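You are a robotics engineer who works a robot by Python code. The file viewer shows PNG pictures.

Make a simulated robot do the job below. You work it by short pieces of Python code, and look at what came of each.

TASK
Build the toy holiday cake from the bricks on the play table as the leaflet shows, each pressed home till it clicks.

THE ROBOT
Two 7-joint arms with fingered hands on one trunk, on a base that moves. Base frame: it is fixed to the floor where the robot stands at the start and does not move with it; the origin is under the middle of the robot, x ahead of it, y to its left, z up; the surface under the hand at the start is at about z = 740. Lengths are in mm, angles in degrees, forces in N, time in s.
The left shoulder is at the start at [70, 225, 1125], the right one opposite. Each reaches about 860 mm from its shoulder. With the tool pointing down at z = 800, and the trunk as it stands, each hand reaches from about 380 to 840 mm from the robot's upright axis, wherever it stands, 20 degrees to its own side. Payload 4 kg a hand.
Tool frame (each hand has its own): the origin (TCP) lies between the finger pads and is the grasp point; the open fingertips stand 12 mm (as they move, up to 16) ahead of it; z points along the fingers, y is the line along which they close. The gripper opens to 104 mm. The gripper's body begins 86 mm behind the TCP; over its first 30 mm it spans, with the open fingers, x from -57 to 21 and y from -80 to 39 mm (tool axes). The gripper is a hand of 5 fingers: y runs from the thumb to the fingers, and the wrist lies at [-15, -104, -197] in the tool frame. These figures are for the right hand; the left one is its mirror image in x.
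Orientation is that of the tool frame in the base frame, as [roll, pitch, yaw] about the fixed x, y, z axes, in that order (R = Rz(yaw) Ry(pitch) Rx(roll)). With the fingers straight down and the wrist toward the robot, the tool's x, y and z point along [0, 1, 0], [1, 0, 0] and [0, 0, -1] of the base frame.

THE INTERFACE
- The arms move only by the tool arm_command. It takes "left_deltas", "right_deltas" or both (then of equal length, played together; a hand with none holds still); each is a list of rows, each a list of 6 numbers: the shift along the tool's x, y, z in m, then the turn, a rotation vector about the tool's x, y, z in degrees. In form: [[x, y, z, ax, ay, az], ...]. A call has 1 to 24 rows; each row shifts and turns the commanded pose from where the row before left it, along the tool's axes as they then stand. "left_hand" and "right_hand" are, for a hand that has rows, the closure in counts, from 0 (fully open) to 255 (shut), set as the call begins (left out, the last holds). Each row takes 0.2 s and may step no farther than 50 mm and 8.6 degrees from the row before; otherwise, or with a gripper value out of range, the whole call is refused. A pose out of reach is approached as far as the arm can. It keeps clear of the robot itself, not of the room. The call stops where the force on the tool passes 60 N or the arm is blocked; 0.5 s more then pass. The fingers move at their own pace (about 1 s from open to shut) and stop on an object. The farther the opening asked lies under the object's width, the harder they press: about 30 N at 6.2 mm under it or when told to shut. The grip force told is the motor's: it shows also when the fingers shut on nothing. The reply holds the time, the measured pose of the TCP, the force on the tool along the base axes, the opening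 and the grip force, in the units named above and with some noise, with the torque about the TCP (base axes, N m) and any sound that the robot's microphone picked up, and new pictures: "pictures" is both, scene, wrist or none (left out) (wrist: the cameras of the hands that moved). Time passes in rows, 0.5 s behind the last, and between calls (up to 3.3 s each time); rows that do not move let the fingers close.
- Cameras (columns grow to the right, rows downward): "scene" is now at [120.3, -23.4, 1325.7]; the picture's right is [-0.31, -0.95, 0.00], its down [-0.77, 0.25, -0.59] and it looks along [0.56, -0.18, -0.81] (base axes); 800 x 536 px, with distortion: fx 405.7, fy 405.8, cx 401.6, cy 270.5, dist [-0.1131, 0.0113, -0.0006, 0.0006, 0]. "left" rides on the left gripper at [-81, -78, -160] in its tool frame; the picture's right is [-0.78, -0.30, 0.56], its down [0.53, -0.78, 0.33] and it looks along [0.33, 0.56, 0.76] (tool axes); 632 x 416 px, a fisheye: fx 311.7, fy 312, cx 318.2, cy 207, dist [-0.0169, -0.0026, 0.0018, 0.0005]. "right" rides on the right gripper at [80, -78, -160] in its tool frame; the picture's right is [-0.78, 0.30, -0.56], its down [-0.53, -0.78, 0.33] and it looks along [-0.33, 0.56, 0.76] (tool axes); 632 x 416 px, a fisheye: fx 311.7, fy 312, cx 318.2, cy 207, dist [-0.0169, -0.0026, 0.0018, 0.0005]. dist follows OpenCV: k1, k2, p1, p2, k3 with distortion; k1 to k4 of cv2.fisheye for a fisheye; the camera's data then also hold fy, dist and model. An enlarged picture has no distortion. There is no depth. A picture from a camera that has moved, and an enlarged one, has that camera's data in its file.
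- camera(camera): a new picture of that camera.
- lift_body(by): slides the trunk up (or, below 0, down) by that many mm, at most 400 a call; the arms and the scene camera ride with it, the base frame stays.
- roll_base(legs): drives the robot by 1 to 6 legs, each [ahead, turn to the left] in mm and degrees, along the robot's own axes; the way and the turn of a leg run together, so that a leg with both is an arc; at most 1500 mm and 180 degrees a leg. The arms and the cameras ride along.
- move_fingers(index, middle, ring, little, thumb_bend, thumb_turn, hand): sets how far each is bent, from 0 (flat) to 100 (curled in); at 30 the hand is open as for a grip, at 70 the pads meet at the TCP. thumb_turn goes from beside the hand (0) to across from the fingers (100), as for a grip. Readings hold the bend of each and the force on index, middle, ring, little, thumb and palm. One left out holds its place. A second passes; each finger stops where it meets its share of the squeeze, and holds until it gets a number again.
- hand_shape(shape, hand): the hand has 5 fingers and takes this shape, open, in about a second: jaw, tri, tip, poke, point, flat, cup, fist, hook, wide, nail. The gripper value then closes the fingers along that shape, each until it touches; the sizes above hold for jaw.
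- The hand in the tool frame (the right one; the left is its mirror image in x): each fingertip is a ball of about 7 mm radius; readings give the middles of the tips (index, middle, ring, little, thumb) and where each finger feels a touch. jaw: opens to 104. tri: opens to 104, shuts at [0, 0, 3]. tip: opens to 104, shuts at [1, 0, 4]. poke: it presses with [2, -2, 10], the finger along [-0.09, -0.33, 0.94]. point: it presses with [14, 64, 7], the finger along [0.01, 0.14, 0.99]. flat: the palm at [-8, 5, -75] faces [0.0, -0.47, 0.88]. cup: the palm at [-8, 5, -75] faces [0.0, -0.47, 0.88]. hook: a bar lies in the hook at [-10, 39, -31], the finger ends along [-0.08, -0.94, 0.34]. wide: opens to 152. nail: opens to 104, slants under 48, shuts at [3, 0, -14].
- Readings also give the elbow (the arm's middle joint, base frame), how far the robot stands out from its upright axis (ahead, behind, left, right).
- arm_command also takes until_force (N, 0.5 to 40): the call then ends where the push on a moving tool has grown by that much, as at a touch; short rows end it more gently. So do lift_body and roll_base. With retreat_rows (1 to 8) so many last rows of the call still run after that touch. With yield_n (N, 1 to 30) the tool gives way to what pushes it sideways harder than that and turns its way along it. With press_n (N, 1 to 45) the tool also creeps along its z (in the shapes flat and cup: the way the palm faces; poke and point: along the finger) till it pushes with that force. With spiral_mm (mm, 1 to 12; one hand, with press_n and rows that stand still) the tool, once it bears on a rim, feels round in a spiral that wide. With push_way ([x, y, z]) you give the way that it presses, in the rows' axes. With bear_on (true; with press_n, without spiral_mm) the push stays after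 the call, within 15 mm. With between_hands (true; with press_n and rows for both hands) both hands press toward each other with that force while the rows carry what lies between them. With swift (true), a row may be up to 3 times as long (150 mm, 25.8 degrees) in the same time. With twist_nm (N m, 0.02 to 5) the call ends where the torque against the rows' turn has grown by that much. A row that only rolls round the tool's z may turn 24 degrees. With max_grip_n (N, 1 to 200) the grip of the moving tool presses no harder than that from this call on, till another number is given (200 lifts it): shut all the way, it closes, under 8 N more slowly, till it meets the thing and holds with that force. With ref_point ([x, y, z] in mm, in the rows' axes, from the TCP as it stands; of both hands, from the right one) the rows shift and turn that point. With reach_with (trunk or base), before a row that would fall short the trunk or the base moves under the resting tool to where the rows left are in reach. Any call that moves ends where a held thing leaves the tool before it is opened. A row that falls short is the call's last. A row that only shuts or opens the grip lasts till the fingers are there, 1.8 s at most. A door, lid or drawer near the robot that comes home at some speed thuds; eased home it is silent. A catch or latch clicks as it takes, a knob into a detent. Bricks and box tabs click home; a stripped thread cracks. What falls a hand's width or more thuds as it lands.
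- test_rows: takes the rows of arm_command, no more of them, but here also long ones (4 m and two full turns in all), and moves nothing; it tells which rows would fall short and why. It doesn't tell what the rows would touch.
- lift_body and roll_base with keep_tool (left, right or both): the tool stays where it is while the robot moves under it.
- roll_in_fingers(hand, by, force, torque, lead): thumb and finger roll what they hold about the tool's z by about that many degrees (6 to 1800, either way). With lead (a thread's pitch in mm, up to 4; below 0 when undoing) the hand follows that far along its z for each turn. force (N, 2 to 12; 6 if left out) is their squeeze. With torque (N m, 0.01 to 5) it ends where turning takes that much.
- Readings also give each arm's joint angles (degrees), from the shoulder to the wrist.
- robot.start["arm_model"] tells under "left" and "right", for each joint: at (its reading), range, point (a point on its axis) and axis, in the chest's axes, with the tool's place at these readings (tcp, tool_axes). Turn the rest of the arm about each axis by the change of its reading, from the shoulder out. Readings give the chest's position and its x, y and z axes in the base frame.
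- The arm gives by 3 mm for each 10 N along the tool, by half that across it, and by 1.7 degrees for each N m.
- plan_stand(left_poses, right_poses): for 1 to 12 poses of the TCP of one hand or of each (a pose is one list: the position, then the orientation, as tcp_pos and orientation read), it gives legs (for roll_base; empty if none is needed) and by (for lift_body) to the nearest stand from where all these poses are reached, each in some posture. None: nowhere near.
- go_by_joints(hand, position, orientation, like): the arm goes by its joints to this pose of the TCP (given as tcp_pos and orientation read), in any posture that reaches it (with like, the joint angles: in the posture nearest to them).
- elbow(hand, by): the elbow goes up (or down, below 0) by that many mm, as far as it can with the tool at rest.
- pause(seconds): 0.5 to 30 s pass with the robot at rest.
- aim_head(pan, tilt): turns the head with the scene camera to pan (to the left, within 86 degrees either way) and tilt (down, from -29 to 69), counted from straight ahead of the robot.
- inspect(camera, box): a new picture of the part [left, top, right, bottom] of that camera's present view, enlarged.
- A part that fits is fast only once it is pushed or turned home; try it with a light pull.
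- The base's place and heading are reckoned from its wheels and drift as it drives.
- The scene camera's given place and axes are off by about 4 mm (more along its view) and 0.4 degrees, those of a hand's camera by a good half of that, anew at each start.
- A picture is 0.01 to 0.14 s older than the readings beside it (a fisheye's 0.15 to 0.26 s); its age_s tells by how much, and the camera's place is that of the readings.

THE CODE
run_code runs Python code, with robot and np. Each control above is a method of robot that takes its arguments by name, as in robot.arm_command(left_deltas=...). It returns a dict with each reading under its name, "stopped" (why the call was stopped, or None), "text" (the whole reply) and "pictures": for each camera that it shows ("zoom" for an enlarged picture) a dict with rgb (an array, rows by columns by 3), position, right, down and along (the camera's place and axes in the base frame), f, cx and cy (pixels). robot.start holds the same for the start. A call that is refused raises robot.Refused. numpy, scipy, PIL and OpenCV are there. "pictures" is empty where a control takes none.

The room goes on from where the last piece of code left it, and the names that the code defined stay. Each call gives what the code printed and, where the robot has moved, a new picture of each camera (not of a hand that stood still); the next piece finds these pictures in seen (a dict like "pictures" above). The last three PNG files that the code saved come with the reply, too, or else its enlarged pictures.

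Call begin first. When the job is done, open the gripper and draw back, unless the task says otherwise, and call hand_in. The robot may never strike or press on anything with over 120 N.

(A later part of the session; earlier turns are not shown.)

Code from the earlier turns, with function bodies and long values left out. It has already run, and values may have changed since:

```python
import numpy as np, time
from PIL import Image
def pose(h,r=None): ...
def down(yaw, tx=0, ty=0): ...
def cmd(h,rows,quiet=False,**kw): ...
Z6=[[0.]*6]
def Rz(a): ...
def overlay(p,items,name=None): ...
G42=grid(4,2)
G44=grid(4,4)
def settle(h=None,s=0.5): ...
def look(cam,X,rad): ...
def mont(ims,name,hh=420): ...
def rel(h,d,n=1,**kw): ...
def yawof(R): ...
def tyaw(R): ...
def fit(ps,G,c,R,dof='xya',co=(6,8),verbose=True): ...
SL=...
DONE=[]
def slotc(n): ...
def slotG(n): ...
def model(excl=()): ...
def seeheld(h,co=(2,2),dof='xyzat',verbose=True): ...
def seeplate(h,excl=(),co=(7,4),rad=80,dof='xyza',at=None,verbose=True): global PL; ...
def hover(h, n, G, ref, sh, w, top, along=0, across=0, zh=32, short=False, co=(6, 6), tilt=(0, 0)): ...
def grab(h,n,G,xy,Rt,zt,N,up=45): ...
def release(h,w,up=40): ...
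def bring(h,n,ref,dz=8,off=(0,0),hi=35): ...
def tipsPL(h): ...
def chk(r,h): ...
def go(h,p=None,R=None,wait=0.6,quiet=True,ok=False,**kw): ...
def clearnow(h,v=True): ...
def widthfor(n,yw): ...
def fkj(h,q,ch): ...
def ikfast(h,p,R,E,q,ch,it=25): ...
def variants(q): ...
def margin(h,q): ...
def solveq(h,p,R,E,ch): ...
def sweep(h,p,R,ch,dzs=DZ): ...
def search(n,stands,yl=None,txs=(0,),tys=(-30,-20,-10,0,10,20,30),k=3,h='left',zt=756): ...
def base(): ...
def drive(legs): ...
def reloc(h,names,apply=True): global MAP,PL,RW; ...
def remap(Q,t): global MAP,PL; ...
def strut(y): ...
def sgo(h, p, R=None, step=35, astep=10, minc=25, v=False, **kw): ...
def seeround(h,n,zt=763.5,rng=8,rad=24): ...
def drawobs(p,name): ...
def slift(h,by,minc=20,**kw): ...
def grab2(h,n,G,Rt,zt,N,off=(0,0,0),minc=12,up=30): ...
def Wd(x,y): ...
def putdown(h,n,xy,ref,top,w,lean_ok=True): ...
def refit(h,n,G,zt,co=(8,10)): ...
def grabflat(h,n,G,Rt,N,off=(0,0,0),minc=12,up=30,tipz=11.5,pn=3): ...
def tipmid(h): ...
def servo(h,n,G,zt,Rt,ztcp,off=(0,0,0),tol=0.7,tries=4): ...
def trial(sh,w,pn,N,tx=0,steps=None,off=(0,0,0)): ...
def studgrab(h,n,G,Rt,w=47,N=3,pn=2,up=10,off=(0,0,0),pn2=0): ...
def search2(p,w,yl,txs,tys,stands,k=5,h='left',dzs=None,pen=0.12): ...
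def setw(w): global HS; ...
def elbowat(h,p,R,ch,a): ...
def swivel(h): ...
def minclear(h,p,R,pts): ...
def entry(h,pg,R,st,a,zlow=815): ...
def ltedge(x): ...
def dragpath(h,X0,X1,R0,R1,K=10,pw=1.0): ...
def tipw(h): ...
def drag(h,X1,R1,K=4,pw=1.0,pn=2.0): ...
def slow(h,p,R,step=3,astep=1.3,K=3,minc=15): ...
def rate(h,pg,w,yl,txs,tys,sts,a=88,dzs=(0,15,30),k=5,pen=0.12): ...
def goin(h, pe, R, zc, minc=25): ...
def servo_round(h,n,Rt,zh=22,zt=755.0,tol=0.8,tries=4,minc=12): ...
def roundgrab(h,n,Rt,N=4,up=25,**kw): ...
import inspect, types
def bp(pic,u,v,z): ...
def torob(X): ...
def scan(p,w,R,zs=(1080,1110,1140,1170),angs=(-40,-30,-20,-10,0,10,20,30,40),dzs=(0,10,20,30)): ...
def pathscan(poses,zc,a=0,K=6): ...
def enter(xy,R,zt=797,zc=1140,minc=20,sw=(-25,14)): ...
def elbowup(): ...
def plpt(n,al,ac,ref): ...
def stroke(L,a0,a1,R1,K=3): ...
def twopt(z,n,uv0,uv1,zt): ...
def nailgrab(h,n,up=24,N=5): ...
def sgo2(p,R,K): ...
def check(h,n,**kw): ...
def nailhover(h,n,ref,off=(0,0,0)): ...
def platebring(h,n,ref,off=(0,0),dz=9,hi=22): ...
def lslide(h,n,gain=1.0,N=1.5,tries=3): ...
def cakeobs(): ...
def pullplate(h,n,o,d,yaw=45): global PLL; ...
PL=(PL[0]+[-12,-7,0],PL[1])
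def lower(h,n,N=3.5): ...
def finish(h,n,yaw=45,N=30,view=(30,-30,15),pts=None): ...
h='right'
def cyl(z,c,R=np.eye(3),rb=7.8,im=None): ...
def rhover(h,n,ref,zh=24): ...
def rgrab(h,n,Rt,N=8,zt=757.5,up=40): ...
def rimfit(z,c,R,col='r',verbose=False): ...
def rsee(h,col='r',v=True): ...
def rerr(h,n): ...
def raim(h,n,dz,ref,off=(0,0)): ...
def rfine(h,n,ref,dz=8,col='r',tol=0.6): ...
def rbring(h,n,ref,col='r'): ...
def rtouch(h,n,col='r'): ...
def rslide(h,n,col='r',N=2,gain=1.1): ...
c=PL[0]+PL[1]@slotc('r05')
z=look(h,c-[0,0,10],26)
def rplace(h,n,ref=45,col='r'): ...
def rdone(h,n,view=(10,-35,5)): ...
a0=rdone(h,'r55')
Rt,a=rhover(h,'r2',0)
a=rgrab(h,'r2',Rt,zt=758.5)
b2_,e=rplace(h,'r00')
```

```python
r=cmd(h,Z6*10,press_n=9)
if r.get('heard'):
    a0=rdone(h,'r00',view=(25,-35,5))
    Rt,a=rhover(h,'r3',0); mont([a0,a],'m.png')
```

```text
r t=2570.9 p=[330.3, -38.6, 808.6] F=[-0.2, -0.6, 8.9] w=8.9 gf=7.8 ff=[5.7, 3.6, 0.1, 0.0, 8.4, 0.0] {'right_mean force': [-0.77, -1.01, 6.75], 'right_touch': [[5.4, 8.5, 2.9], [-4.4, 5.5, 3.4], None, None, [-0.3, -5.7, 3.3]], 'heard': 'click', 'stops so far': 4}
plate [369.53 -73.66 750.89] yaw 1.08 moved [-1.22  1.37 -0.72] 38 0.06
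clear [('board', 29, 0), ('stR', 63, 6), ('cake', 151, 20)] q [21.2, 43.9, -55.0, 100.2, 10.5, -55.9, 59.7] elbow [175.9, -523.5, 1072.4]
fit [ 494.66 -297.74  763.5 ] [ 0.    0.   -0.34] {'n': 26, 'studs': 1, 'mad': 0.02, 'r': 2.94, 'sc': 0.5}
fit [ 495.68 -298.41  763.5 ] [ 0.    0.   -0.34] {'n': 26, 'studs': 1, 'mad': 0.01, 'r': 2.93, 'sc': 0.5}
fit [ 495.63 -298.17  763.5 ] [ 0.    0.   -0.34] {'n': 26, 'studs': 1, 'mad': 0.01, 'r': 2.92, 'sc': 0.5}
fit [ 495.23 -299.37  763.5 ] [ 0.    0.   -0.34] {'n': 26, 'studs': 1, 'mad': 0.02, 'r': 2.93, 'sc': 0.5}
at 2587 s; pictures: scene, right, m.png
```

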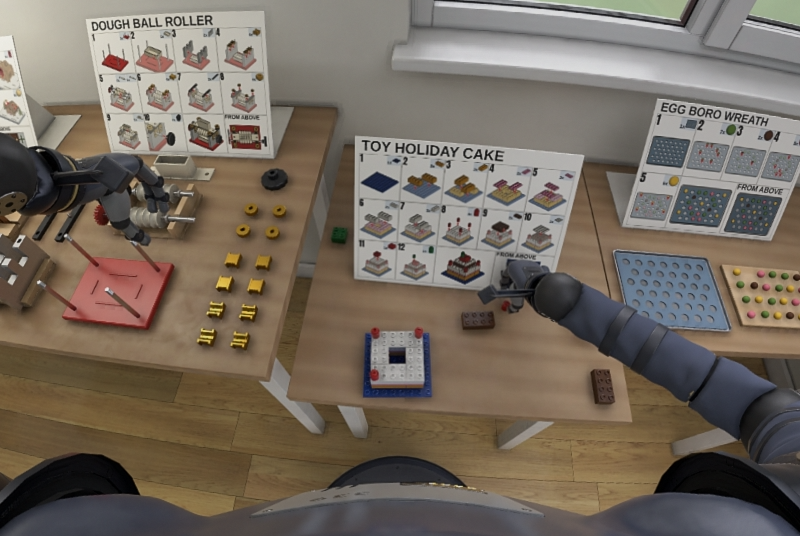

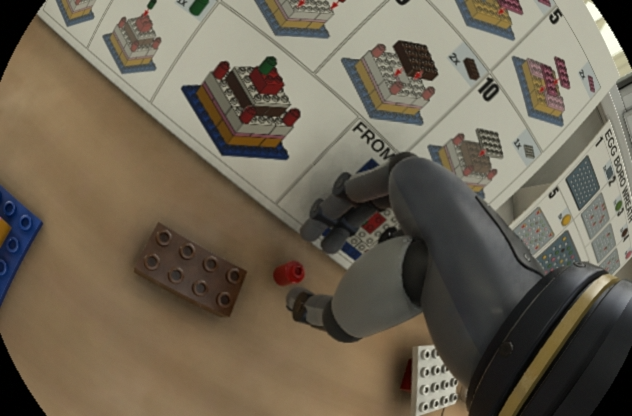

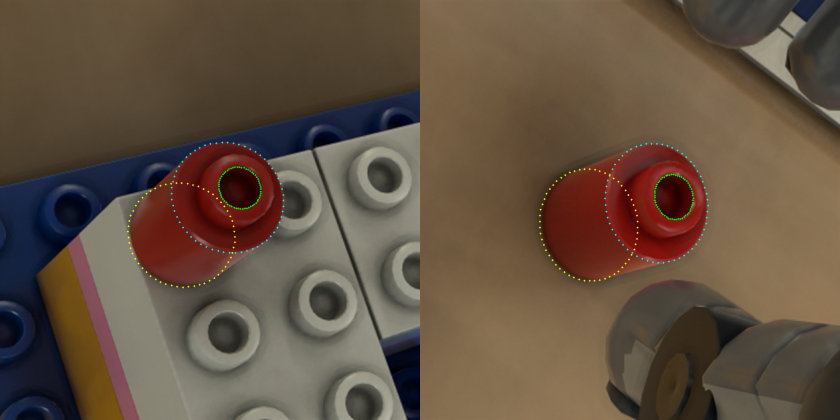

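```python
a=rgrab(h,'r3',Rt,zt=758.5); b2_,e=rplace(h,'r50'); mont([a,b2_],'m.png')
```

```text
fit [ 495.86 -298.68  763.5 ] [ 0.    0.   -0.34] {'n': 26, 'studs': 1, 'mad': 0.01, 'r': 2.93, 'sc': 0.5}
low off [ 1.06 -0.98  0.  ]
r t=2591.8 p=[494.8, -298.2, 759.2] F=[0.3, 0.2, -0.3] w=10.5 gf=8.4 ff=[3.4, 3.7, 0.0, 0.0, 6.6, 0.0] {'right_mean force': [0.01, 0.0, 0.25], 'right_touch': [[5.3, 7.3, 4.0], [-6.3, 9.2, 3.0], None, None, [-0.5, -5.2, 2.8]], 'stops so far': 4}
[[9.0, 12.2, 4.1], [-9.1, 13.0, 2.9], [-24.3, -7.3, -63.7], [-35.8, -6.9, -69.3], [-0.3, -10.8, 2.2]]
r t=2594.9 p=[496.6, -298.3, 801.1] F=[-0.5, 0.2, -0.1] w=10.5 gf=8.0 ff=[3.4, 3.6, 0.1, 0.0, 6.5, 0.0] {'right_mean force': [-0.16, -0.03, -0.17], 'right_touch': [[5.5, 7.9, 3.9], [-5.6, 8.6, 3.4], None, None, [0.2, -5.6, 3.2]], 'stops so far': 4}
held in tool [-0.27  3.55 -4.31] lean [1.95 2.19] 24
plate [370.72 -73.38 752.23] yaw 1.16 moved [1.19 0.28 1.34] 36 0.1
r50 bottom off [ 0.09  2.02 28.42] lean [-2.64 -1.79]
r50 bottom off [-0.    0.06  8.24] lean [ 1.4  -0.29]
r50 bottom off [-0.    0.06  8.24] lean [ 1.4  -0.29]
r t=2603.6 p=[328.5, -116.3, 815.1] F=[0.6, -0.4, 0.7] w=8.1 gf=7.7 ff=[3.1, 3.4, 0.1, 0.1, 6.3, 0.0] STOP=stopped in row 8 (right hand): the force on the tool changed by as much as was asked; the  {'right_touch': [[4.7, 7.1, 4.2], [-5.8, 8.0, 3.1], None, None, [0.4, -4.5, 2.8]], 'stops so far': 4}
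r50 bottom off [-0.81 -0.01  3.87] lean [ 0.39 -1.98]
at 2604 s; pictures: scene, right, m.png
```

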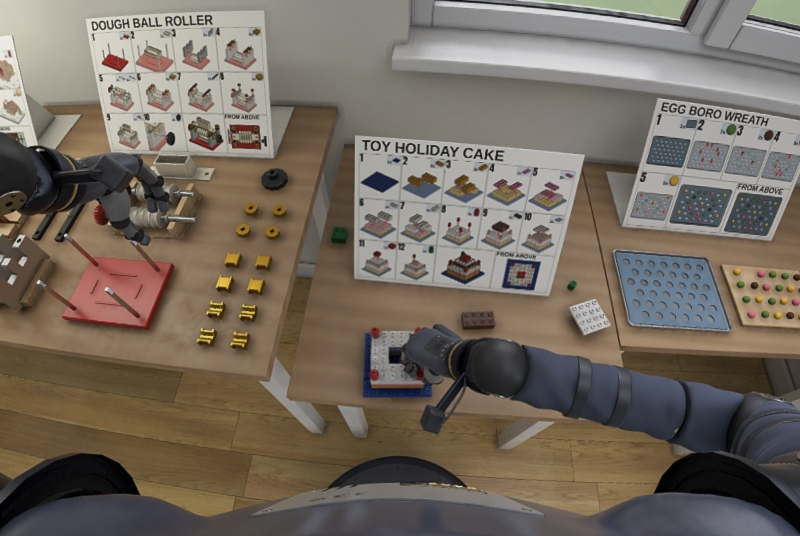

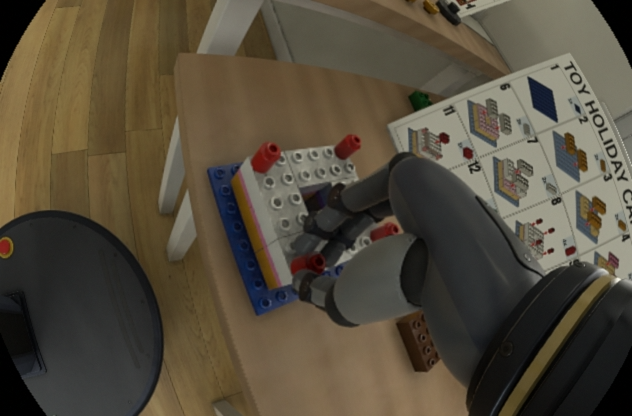

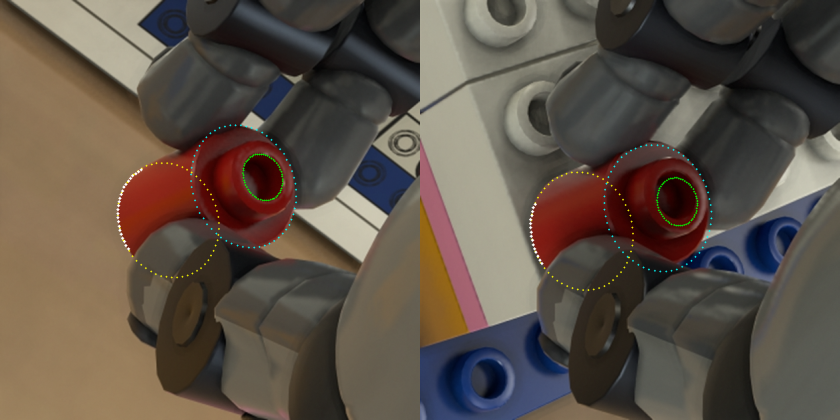

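```python
a2,b2_,e=rslide(h,'r50',gain=1.3); Image.fromarray(b2_).save('m.png')
```

```text
r50 bottom off [-0.81 -0.01  3.87] lean [ 0.39 -1.98]
r t=2605.9 p=[330.0, -116.4, 813.8] F=[-0.1, -0.2, 0.0] w=8.5 gf=7.7 ff=[3.2, 3.5, 0.1, 0.1, 6.1, 0.0] {'right_mean force': [-0.32, -0.31, 1.31], 'right_touch': [[4.8, 8.3, 4.3], [-5.7, 7.6, 3.4], None, None, [-1.0, -5.3, 3.7]], 'stops so far': 4}
r50 bottom off [1.06 0.21 2.59] lean [0.44 0.46]
at 2606 s; pictures: scene, m.png
```

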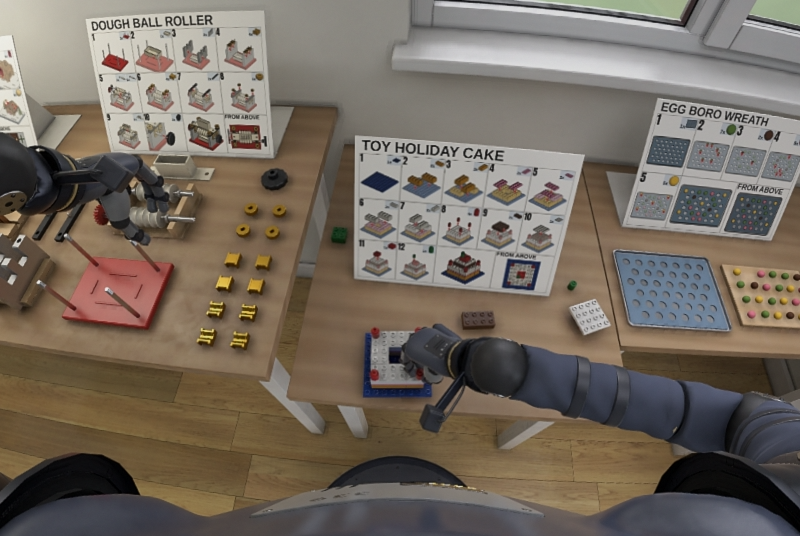

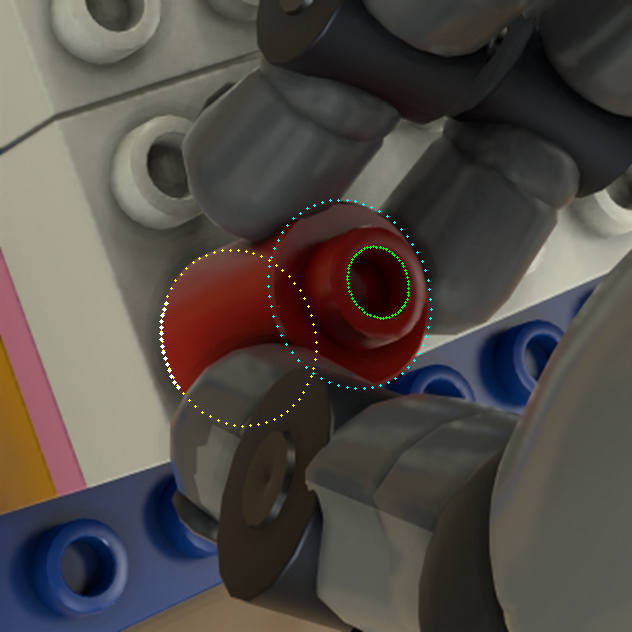

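```python
r=cmd(h,Z6*10,press_n=9)
if r.get('heard'):
    a0=rdone(h,'r50',view=(25,-35,5)); cakeobs(); Image.fromarray(a0).save('m.png')
```

```text
r t=2608.7 p=[330.1, -116.7, 808.2] F=[-0.3, -0.9, 9.4] w=8.9 gf=8.0 ff=[3.8, 4.2, 0.0, 0.0, 7.9, 0.1] {'right_mean force': [-0.16, -0.92, 6.16], 'right_touch': [[4.2, 7.4, 3.0], [-6.8, 8.1, 4.5], None, None, [0.6, -6.3, 2.9]], 'heard': 'click', 'stops so far': 4}
plate [369.81 -74.64 751.83] yaw 1.06 moved [-0.81 -0.33  0.37] 45 0.1
at 2615 s; pictures: scene, right, m.png
```

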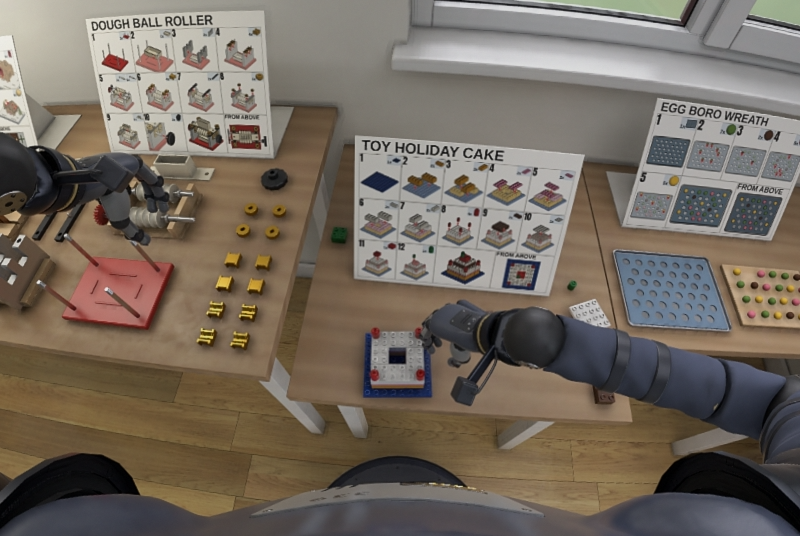

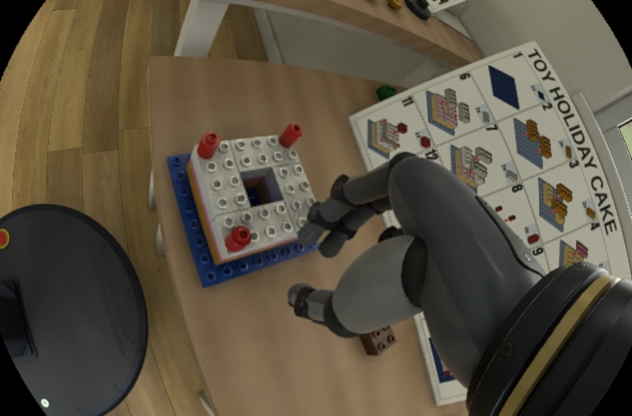

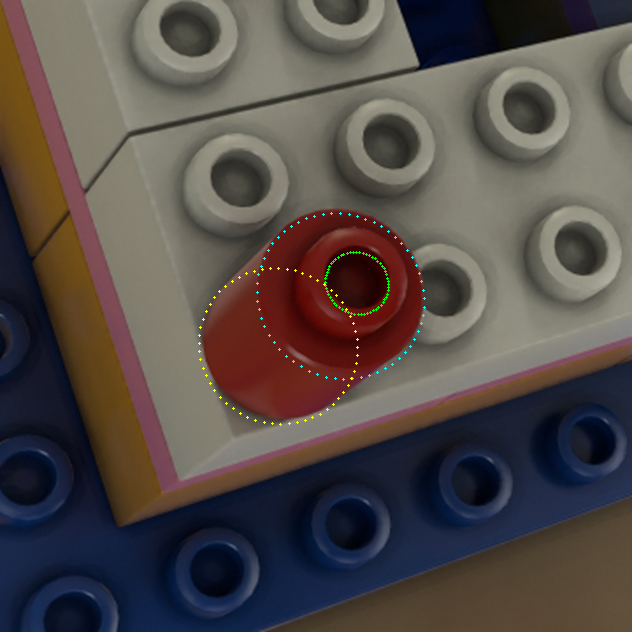

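```python
def visible(G,campos,excl=()):
    o=PL[1].T@(np.array(campos)-PL[0]); ok=np.ones(len(G),bool)
    for n in set(DONE)|set(excl):
        c0,r0,nc,nr,hh=SL[n]; c=slotc(n); th=6.4 if n[0]=='p' or n=='top' else 19.2
        lo=c+[-nr*8-2.5,-nc*8-2.5,-4.3-th]; hi=c+[nr*8+2.5,nc*8+2.5,-3.0+(10 if n in excl and n not in DONE else 0)]
        if nc==1: hi[2]+=3
        d=o-G; d[np.abs(d)<1e-9]=1e-9; S=G+[0,0,0.1]; t1=(lo-S)/d; t2=(hi-S)/d
        tn=np.minimum(t1,t2).max(1); tf=np.maximum(t1,t2).min(1); ok&=~((tf>np.maximum(tn,0))&(G[:,2]<hi[2]-0.5))
    return G[ok]
def seeplate(h,excl=(),co=(7,4),rad=80,dof='xyza',at=None,verbose=True):
    global PL
    G=model(excl); z=look(h,PL[0]+[0,0,G[:,2].max()/2] if at is None else at,rad); G=visible(G,z['position'],excl)
    c,R,i=fit(z,G,PL[0],PL[1],dof=dof,co=co,verbose=False)
    if i and i['studs']>=8 and i['mad']<0.12:
        if verbose: print('plate',c,'yaw %.2f'%yawof(R),'moved',c-PL[0],i['studs'],len(G),round(i['mad'],2))
        PL=(c,Rz(yawof(R)))
    else: print('!! plate fit poor',c,i); overlay(z,[(G,c,R)],'poor.png'); raise RuntimeError('plate fit poor')
    return overlay(z,[(G,c,R)])
def seat(h,n,verbose=True,dz=0):
    G=slotG(n); c=PL[0]+PL[1]@(slotc(n)+[0,0,dz]); z=look(h,c-[0,0,8],np.abs(G).max()+34)
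    Gm=model([n]); Gm=visible(Gm[np.linalg.norm((Gm-slotc(n))[:,:2],axis=1)<90],z['position'],[n])
    cp,Rp,i0=fit(z,Gm,PL[0],PL[1],dof='xyzat',co=None,verbose=False)
    c,R,i=fit(z,G,cp+Rp@(slotc(n)+[0,0,dz]),Rp,dof='xyzat' if len(G)>2 else 'xy',co=(2,1),verbose=False)
    d=Rp.T@(c-cp)-slotc(n); Rr_=Rp.T@R
    print(n,'seat',d,'yaw %.2f'%yawof(Rr_),'lean',np.degrees(Rr_[:2,2]),i and (i['studs'],round(i['mad'],2)),i0 and (i0['studs'],round(i0['mad'],2)))
    return overlay(z,[(G,c,R),(Gm,cp,Rp)])
a0=seeplate(h); SAFE=875; setw(43)
xy,Rt,a=hover(h,'b1',G42,0,'tri',43,763.5); clearnow(h)
a=grab(h,'b1',G42,xy,Rt,759.3,20)
a1,b1_,e=bring(h,'bF',0,dz=28,hi=45); mont([a0,a1,b1_],'m.png')
```

```text
plate [369.77 -74.7  751.94] yaw 1.06 moved [-0.04 -0.06  0.11] 44 46 0.11
fit [ 462.57 -236.18  763.44] [ 0.    0.   92.67] {'n': 196, 'studs': 8, 'mad': 0.04, 'r': 2.9, 'sc': 0.5}
clear [('board', 54, 0), ('stR', 101, 8), ('cake', 104, 13)] q [19.4, 39.2, -58.3, 104.5, 4.7, -61.2, 62.3] elbow [173.1, -499.2, 1055.0]
r t=2624.1 p=[463.3, -234.6, 759.8] F=[0.1, -0.1, -0.1] w=26.5 gf=20.2 ff=[8.4, 9.2, 0.0, 0.0, 17.6, 0.0] {'right_mean force': [-0.04, -0.05, 0.33], 'right_touch': [[8.5, 16.9, 3.8], [-9.6, 16.5, 4.6], None, None, [0.5, -15.6, 2.8]], 'stops so far': 4}
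r t=2625.6 p=[463.0, -236.2, 805.1] F=[-0.2, 0.7, 0.1] w=25.8 gf=19.4 ff=[8.6, 10.5, 0.1, 0.0, 19.2, 0.1] {'right_touch': [[7.8, 17.0, 4.0], [-8.2, 16.3, 4.0], None, None, [0.4, -15.3, 2.4]], 'stops so far': 4}
held in tool [-2.45  0.88 -4.5 ] rpy [ 0.81  0.1  91.45] (6, 0.03)
!! off target [3.62 5.4  3.6 ] 0.1
r t=2629.3 p=[356.5, -67.2, 878.6] F=[0.8, -0.2, 0.0] w=25.8 gf=20.1 ff=[8.4, 11.2, 0.0, 0.0, 19.6, 0.0] {'right_touch': [[9.1, 16.0, 3.5], [-7.6, 16.0, 3.5], None, None, [-1.2, -14.4, 3.3]], 'stops so far': 4}
plate [370.33 -75.58 751.89] yaw 0.90 moved [ 0.55 -0.88 -0.05] 29 35 0.08
bF off xyz [-2.94 -1.23 44.03] yaw 1.27 lean [-0.01  0.14]
bF off xyz [-0.7  -0.29 27.49] yaw -0.35 lean [ 0.26 -0.06]
bF off xyz [-0.2   0.32 27.44] yaw -0.89 lean [-0.53 -0.3 ]
bF off xyz [-1.32 -0.49 28.36] yaw -0.10 lean [-0.33  0.2 ]
at 2635 s; pictures: scene, right, m.png
```

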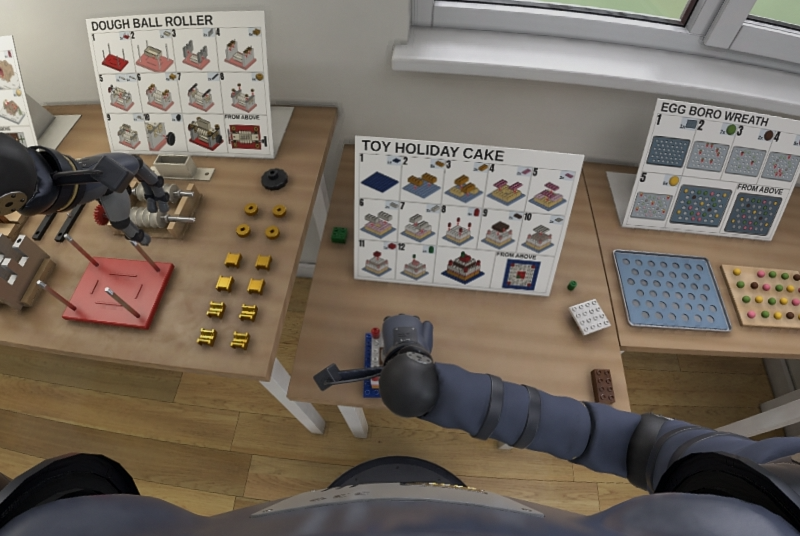

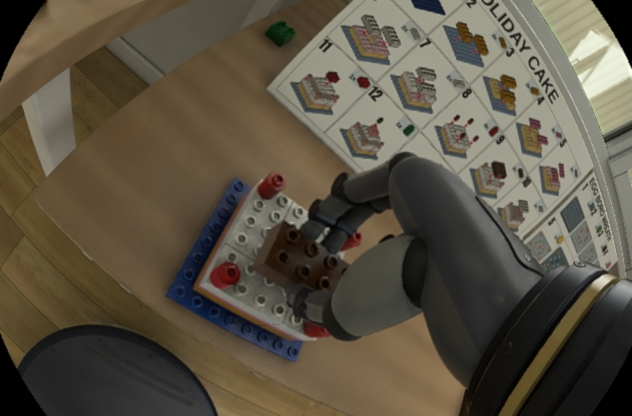

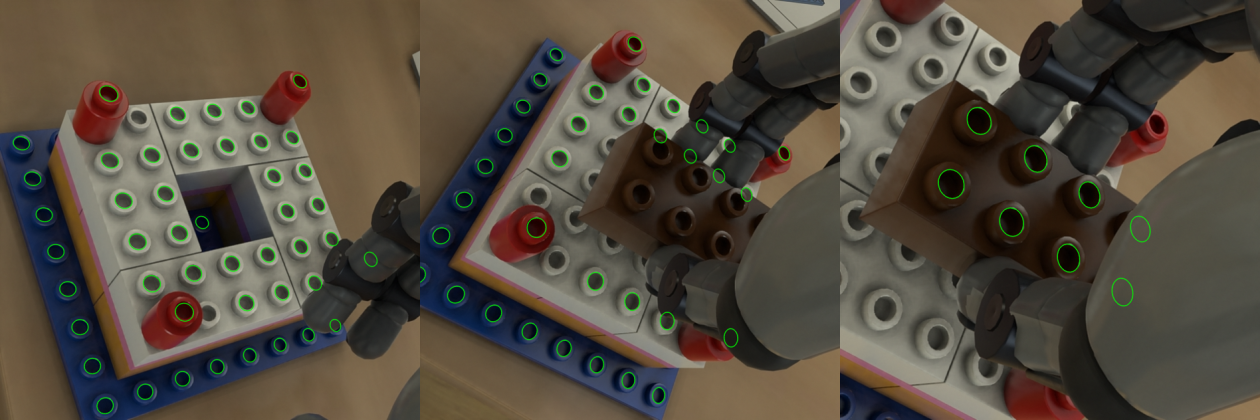

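```python
exec(inspect.getsource(seeplate).replace("i['mad']<0.12","i['mad']<0.16"))
chk(rel(h,[1.3,0.5,0],n=1,quiet=True),h); settle(); seeplate(h,['bF'],verbose=False); seeheld(h,verbose=False)
a1,b1_,e=lower(h,'bF'); mont([a1,b1_],'m.png')
```

```text
bF off xyz [-0.15 -0.38 28.04] yaw -0.13 lean [-0.37  0.27]
bF off xyz [ 1.17 -0.32  9.36] yaw 0.55 lean [0.05 0.11]
bF off xyz [0.97 0.   3.87] yaw 1.40 lean [0.32 0.76]
bF off xyz [0.97 0.   3.87] yaw 1.40 lean [0.32 0.76]
r t=2644.7 p=[354.3, -73.2, 813.2] F=[1.3, -0.3, 2.3] w=25.4 gf=19.9 ff=[9.0, 10.6, 0.0, 0.1, 18.7, 0.0] {'right_mean force': [0.87, 0.59, 2.73], 'right_touch': [[9.2, 16.8, 3.1], [-8.5, 15.7, 3.2], None, None, [0.3, -16.6, 3.0]], 'stops so far': 4}
plate [370.25 -75.08 750.89] yaw 0.69 moved [-0.62  0.06 -0.7 ] 25 34 0.09
held in tool [-2.15  0.22 -4.78] rpy [-0.03  0.37 90.55] (6, 0.03)
bF off xyz [ 0.22 -0.04  3.11] yaw -0.13 lean [-0.03  0.37]
at 2645 s; pictures: scene, right, m.png
```

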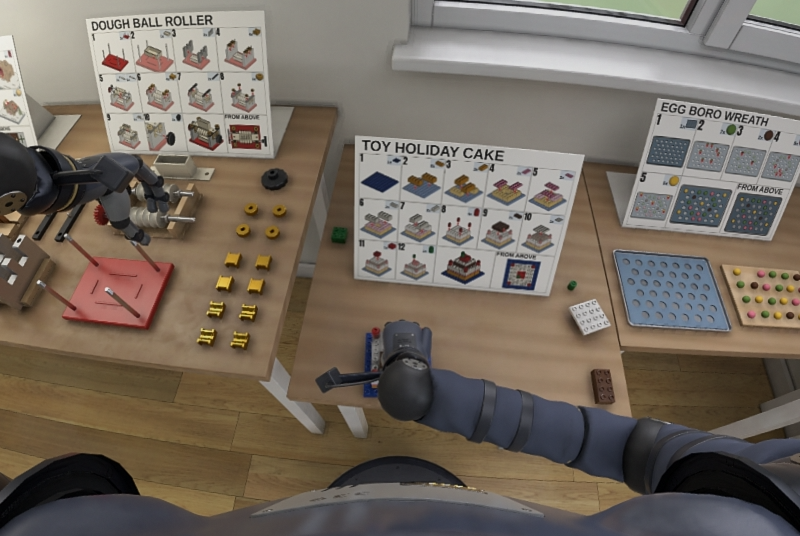

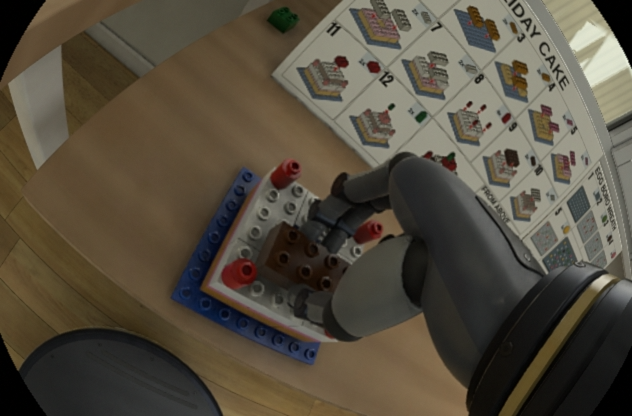

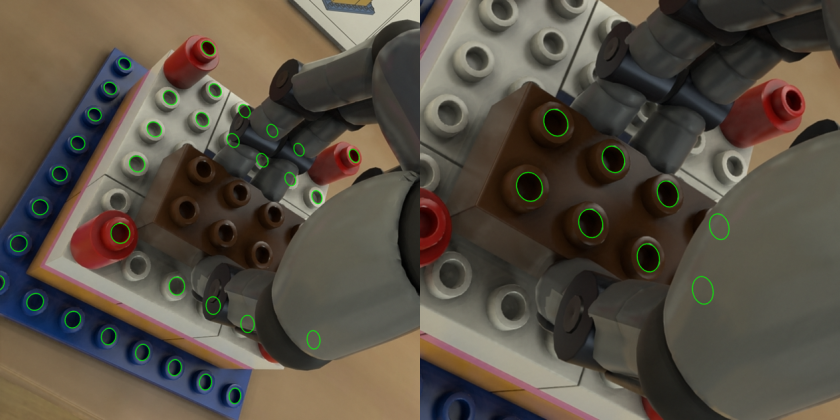

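```python
r=cmd(h,Z6*12,press_n=22); heard=r.get('heard')
chk(rel(h,[0,0,5],n=3,quiet=True),h); release(h,41,up=45); go(h,pose(h)[0]+[15,-25,0],None); a=check(h,'bF'); mont([a],'m.png')
```

```text
r t=2647.7 p=[355.2, -72.8, 808.2] F=[-3.4, -2.7, 20.8] w=26.0 gf=19.6 ff=[9.3, 11.1, 0.0, 0.0, 23.7, 0.1] {'right_mean force': [-2.34, -1.65, 18.71], 'right_touch': [[8.7, 14.3, 2.9], [-8.9, 14.9, 2.6], None, None, [-0.3, -16.9, 2.4]], 'heard': 'click', 'stops so far': 4}
plate [371.86 -75.06 751.73] yaw 0.59 moved [1.6  0.03 0.84] 35 36 0.08
bF seat [ 0.03 -0.01 -0.2 ] yaw 0.13 lean [-0.35  0.05] (8, 0.02) (30, 0.04)
at 2654 s; pictures: scene, right, m.png
```

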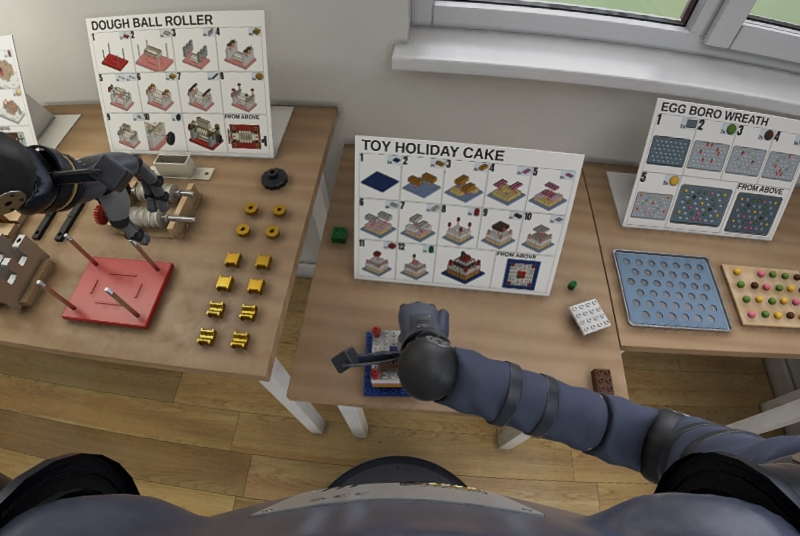

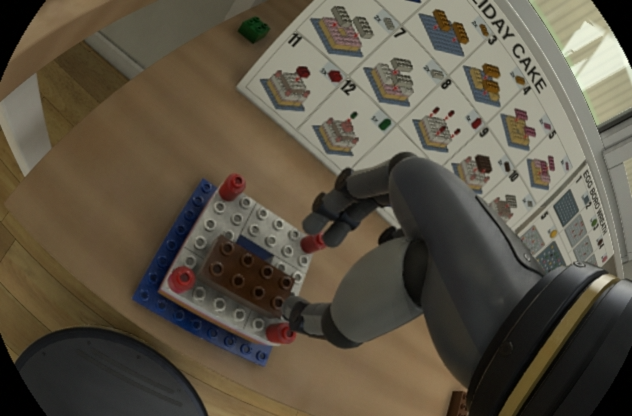

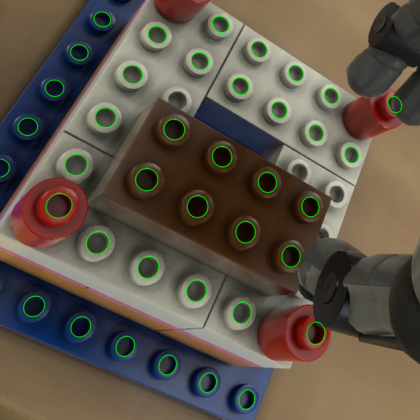

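```python
DONE.append('bF'); setw(76)
xy,Rt,a=hover(h,'b2',G42,0,'tri',76,763.5,along=4,across=0.6,short=True,co=(8,5)); clearnow(h); print(tyaw(Rt)); mont([a],'m.png')
```

```text
fit [ 324.28 -467.86  765.43] [ 0.    0.   -3.45] {'n': 194, 'studs': 8, 'mad': 0.03, 'r': 2.89, 'sc': 0.5}
clear [('board', 163, 0), ('stR', 260, 3), ('cake', 272, 20)] q [-6.8, 78.7, -54.4, 114.6, -15.1, -36.8, 100.0] elbow [77.9, -625.5, 1218.2]
-3.452301495411463
at 2660 s; pictures: scene, right, m.png
```

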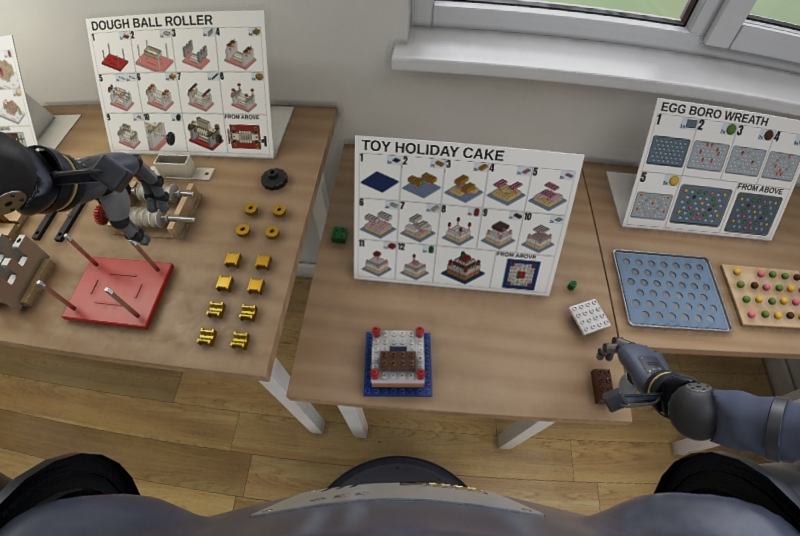

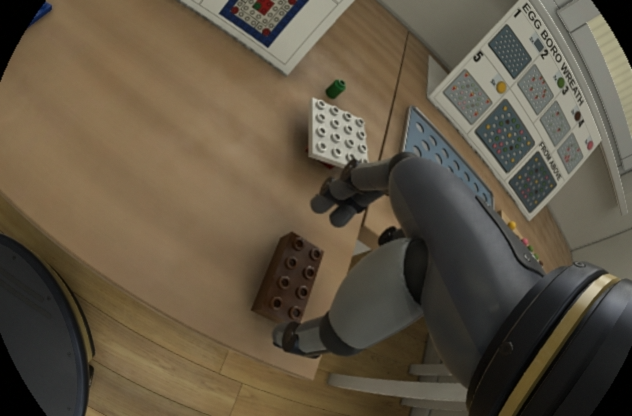

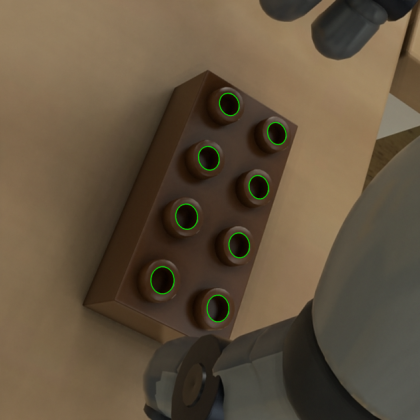

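```python
a=grab(h,'b2',G42,xy,Rt,760.0,16)
a1,b1_,e=bring(h,'bK',90,dz=28,off=(1.1,0),hi=45); t=tipsPL(h); print(t[1]); mont([a,a1,b1_],'m.png')
```

```text
r t=2664.9 p=[326.0, -463.8, 760.2] F=[-0.8, -0.7, 0.5] w=57.6 gf=16.3 ff=[7.0, 7.2, 0.1, 0.0, 14.4, 0.0] {'right_mean force': [-0.16, 0.07, 0.2], 'right_touch': [[8.9, 32.0, 4.2], [-9.4, 31.5, 4.0], None, None, [-0.2, -32.4, 3.0]], 'stops so far': 4}
r t=2666.3 p=[326.3, -463.0, 806.7] F=[-0.3, 0.1, 1.1] w=57.0 gf=16.0 ff=[7.6, 7.8, 0.1, 0.1, 15.4, 0.0] {'right_touch': [[8.5, 30.8, 4.1], [-8.2, 31.4, 3.8], None, None, [0.1, -31.9, 2.9]], 'stops so far': 4}
held in tool [-4.85 -0.38 -2.  ] rpy [-0.22 -0.18 -3.48] (8, 0.03)
plate [372.7  -76.15 751.34] yaw 0.46 moved [ 0.84 -1.09 -0.39] 32 35 0.09
bK off xyz [ 4.65  0.39 44.19] yaw -0.02 lean [0.21 0.64]
bK off xyz [ 0.52  2.61 30.36] yaw -0.24 lean [-0.3   0.01]
bK off xyz [-0.02 -0.66 27.95] yaw -0.77 lean [ 0.36 -0.33]
bK off xyz [ 1.79 -0.08 27.79] yaw 0.52 lean [-0.17  0.02]
index [ 2.9  36.73 86.39] thumb [ 12.47 -36.78  86.34]
[20.69 36.31 85.03]
at 2677 s; pictures: scene, right, m.png
```

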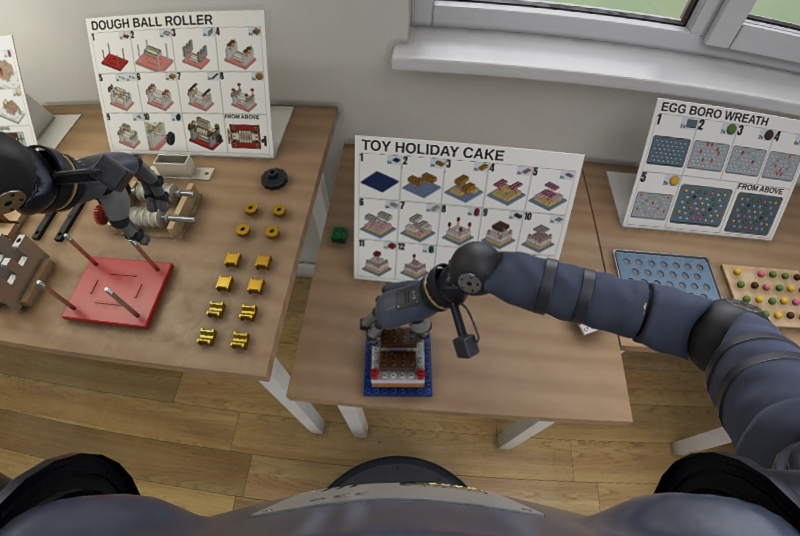

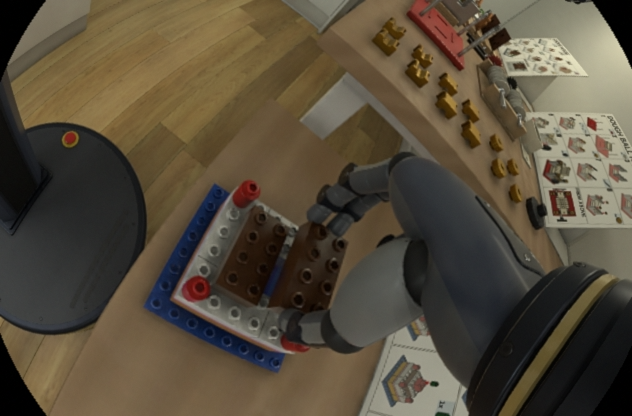

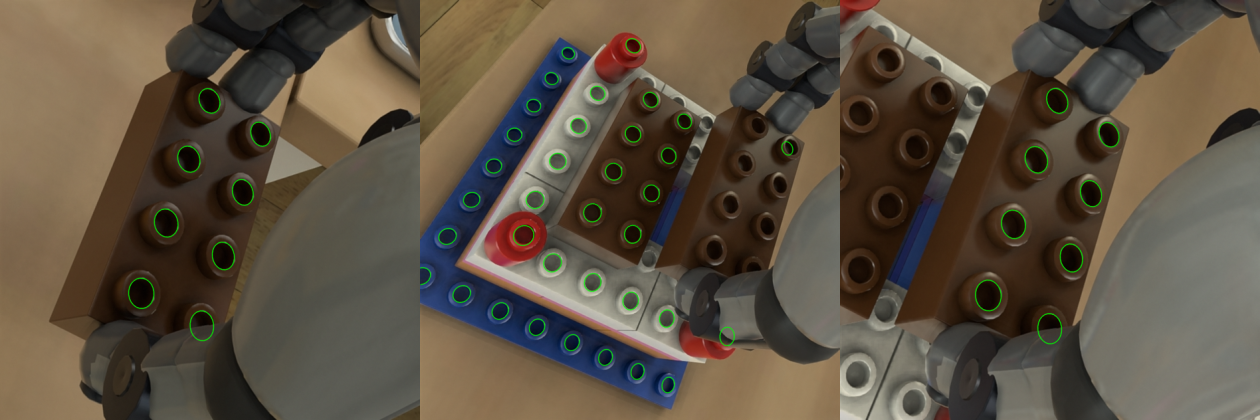

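```python
chk(rel(h,[-0.6,0,0],n=1,quiet=True),h); settle(); seeplate(h,['bK'],verbose=False); seeheld(h,verbose=False)
a1,b1_,e=lower(h,'bK')
if np.hypot(e[0],e[1])<0.6 and e[2]<3.8:
    r=cmd(h,Z6*6,press_n=7)
    chk(rel(h,[0,0,1.5],n=1,quiet=True),h); release(h,72,up=50); a0=check(h,'bK',dz=3); mont([b1_,a0],'m.png')
else: mont([a1,b1_],'m.png')
```

```text
bK off xyz [ 1.8  -0.03 27.61] yaw 0.57 lean [-0.15 -0.04]
bK off xyz [1.8  0.64 6.78] yaw 0.54 lean [-0.16  0.02]
bK off xyz [1.49 1.14 3.62] yaw 0.51 lean [-0.13  0.11]
bK off xyz [1.49 1.14 3.62] yaw 0.51 lean [-0.13  0.11]
r t=2687.3 p=[382.5, -75.7, 816.8] F=[0.4, 0.6, 2.9] w=55.6 gf=16.4 ff=[8.3, 8.4, 0.0, 0.1, 16.0, 0.0] {'right_mean force': [0.26, 0.56, 2.65], 'right_touch': [[9.1, 31.5, 3.9], [-9.4, 32.0, 3.9], None, None, [0.4, -31.6, 3.2]], 'stops so far': 4}
plate [371.56 -76.07 751.89] yaw 0.52 moved [-1.14  0.33  1.01] 32 35 0.1
held in tool [-4.99 -0.13 -2.35] rpy [-1.26 -0.05 90.49] (8, 0.03)
bK off xyz [-0.05  0.34  2.82] yaw -0.03 lean [-1.26 -0.05]
r t=2689.2 p=[382.1, -76.9, 815.0] F=[-0.5, -0.5, 7.0] w=55.6 gf=16.3 ff=[8.1, 8.4, 0.0, 0.1, 16.3, 0.0] {'right_mean force': [-0.3, -0.2, 5.92], 'right_touch': [[8.5, 31.6, 3.8], [-9.2, 31.4, 3.9], None, None, [-0.3, -31.8, 2.9]], 'stops so far': 4}
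plate [371.89 -75.91 750.23] yaw 0.50 moved [ 0.33  0.17 -1.66] 34 35 0.1
bK seat [-0.31  0.02  2.94] yaw 0.06 lean [-1.15 -0.46] (8, 0.02) (19, 0.04)
at 2694 s; pictures: scene, right, m.png
```

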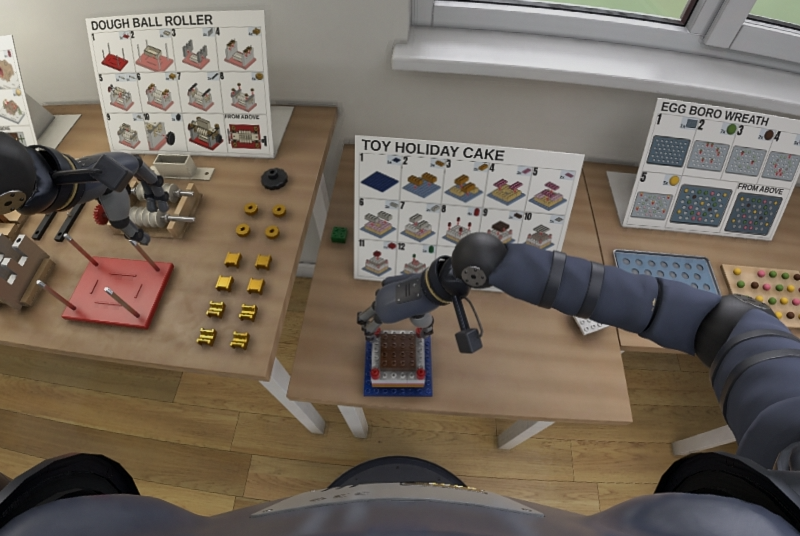

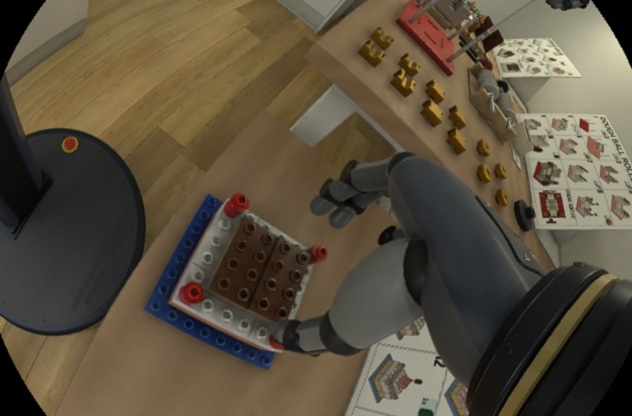

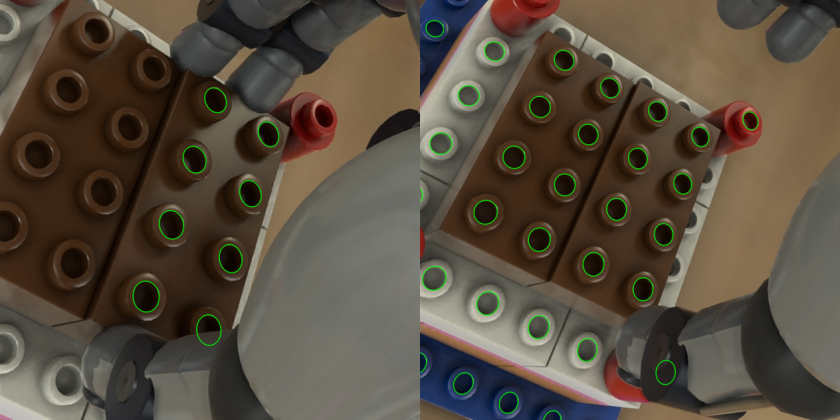

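```python
a=finish(h,'bK',N=28,pts=[(0,0),(0,0)]); mont([a],'m.png')
```

```text
index [15.53 -1.69 68.81] thumb [  1.38 -13.73 109.77]
r t=2705.0 p=[387.1, -78.6, 818.6] F=[-1.8, -4.1, 28.2] w=0.0 gf=0.1 ff=[30.1, 0.0, 0.1, 0.0, 0.1, 0.1] {'right_mean force': [0.08, -3.43, 24.25], 'right_touch': [[0.4, 2.2, 8.4], None, None, None, None], 'heard': 'click', 'stops so far': 4}
(0, 0) ['click']
plate [370.91 -74.75 750.18] yaw 0.67 moved [ 0.01  1.17 -0.86] 34 34 0.1
bK seat [ 0.11  0.05 -0.11] yaw 0.05 lean [-0.12 -0.08] (8, 0.01) (18, 0.04)
at 2709 s; pictures: scene, right, m.png
```

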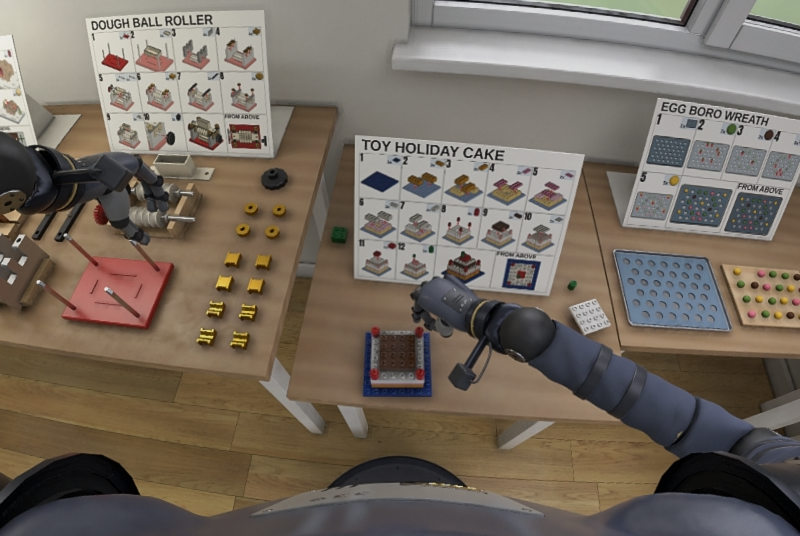

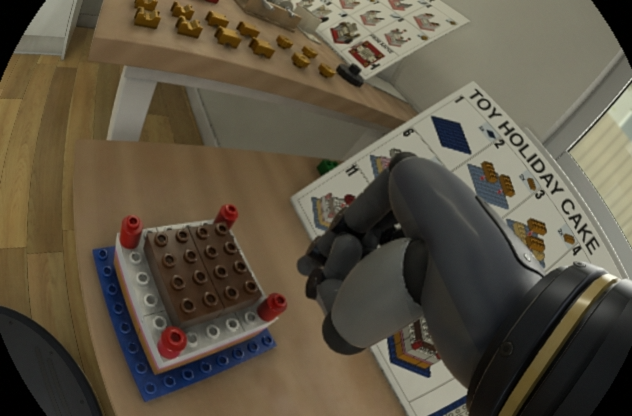

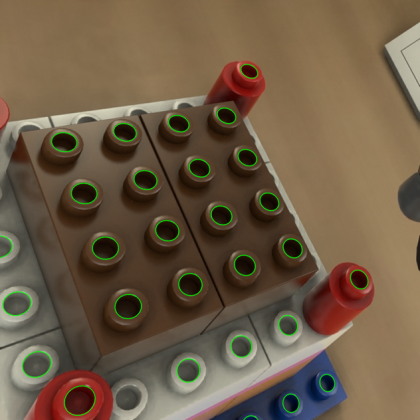

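```python
DONE.append('bK'); cakeobs(); setw(76)
go(h,pose(h)[0]+[0,-70,20],down(30),wait=0)
xy,Rt,a=hover(h,'top',G44,15,'tri',76,774.4,across=0.6,zh=28,co=(8,5)); clearnow(h); print(tyaw(Rt)); mont([a],'m.png')
```

```text
fit [ 463.59 -465.24  773.88] [ 0.    0.   18.07] {'n': 380, 'studs': 16, 'mad': 0.02, 'r': 2.9, 'sc': 0.49}
clear [('board', 54, 0), ('stR', 148, 3), ('egg', 224, 8)] q [5.9, 63.4, -37.1, 93.0, 54.6, -27.8, 6.5] elbow [106.2, -593.9, 1146.8]
18.06581073539166
at 2716 s; pictures: scene, right, m.png
```

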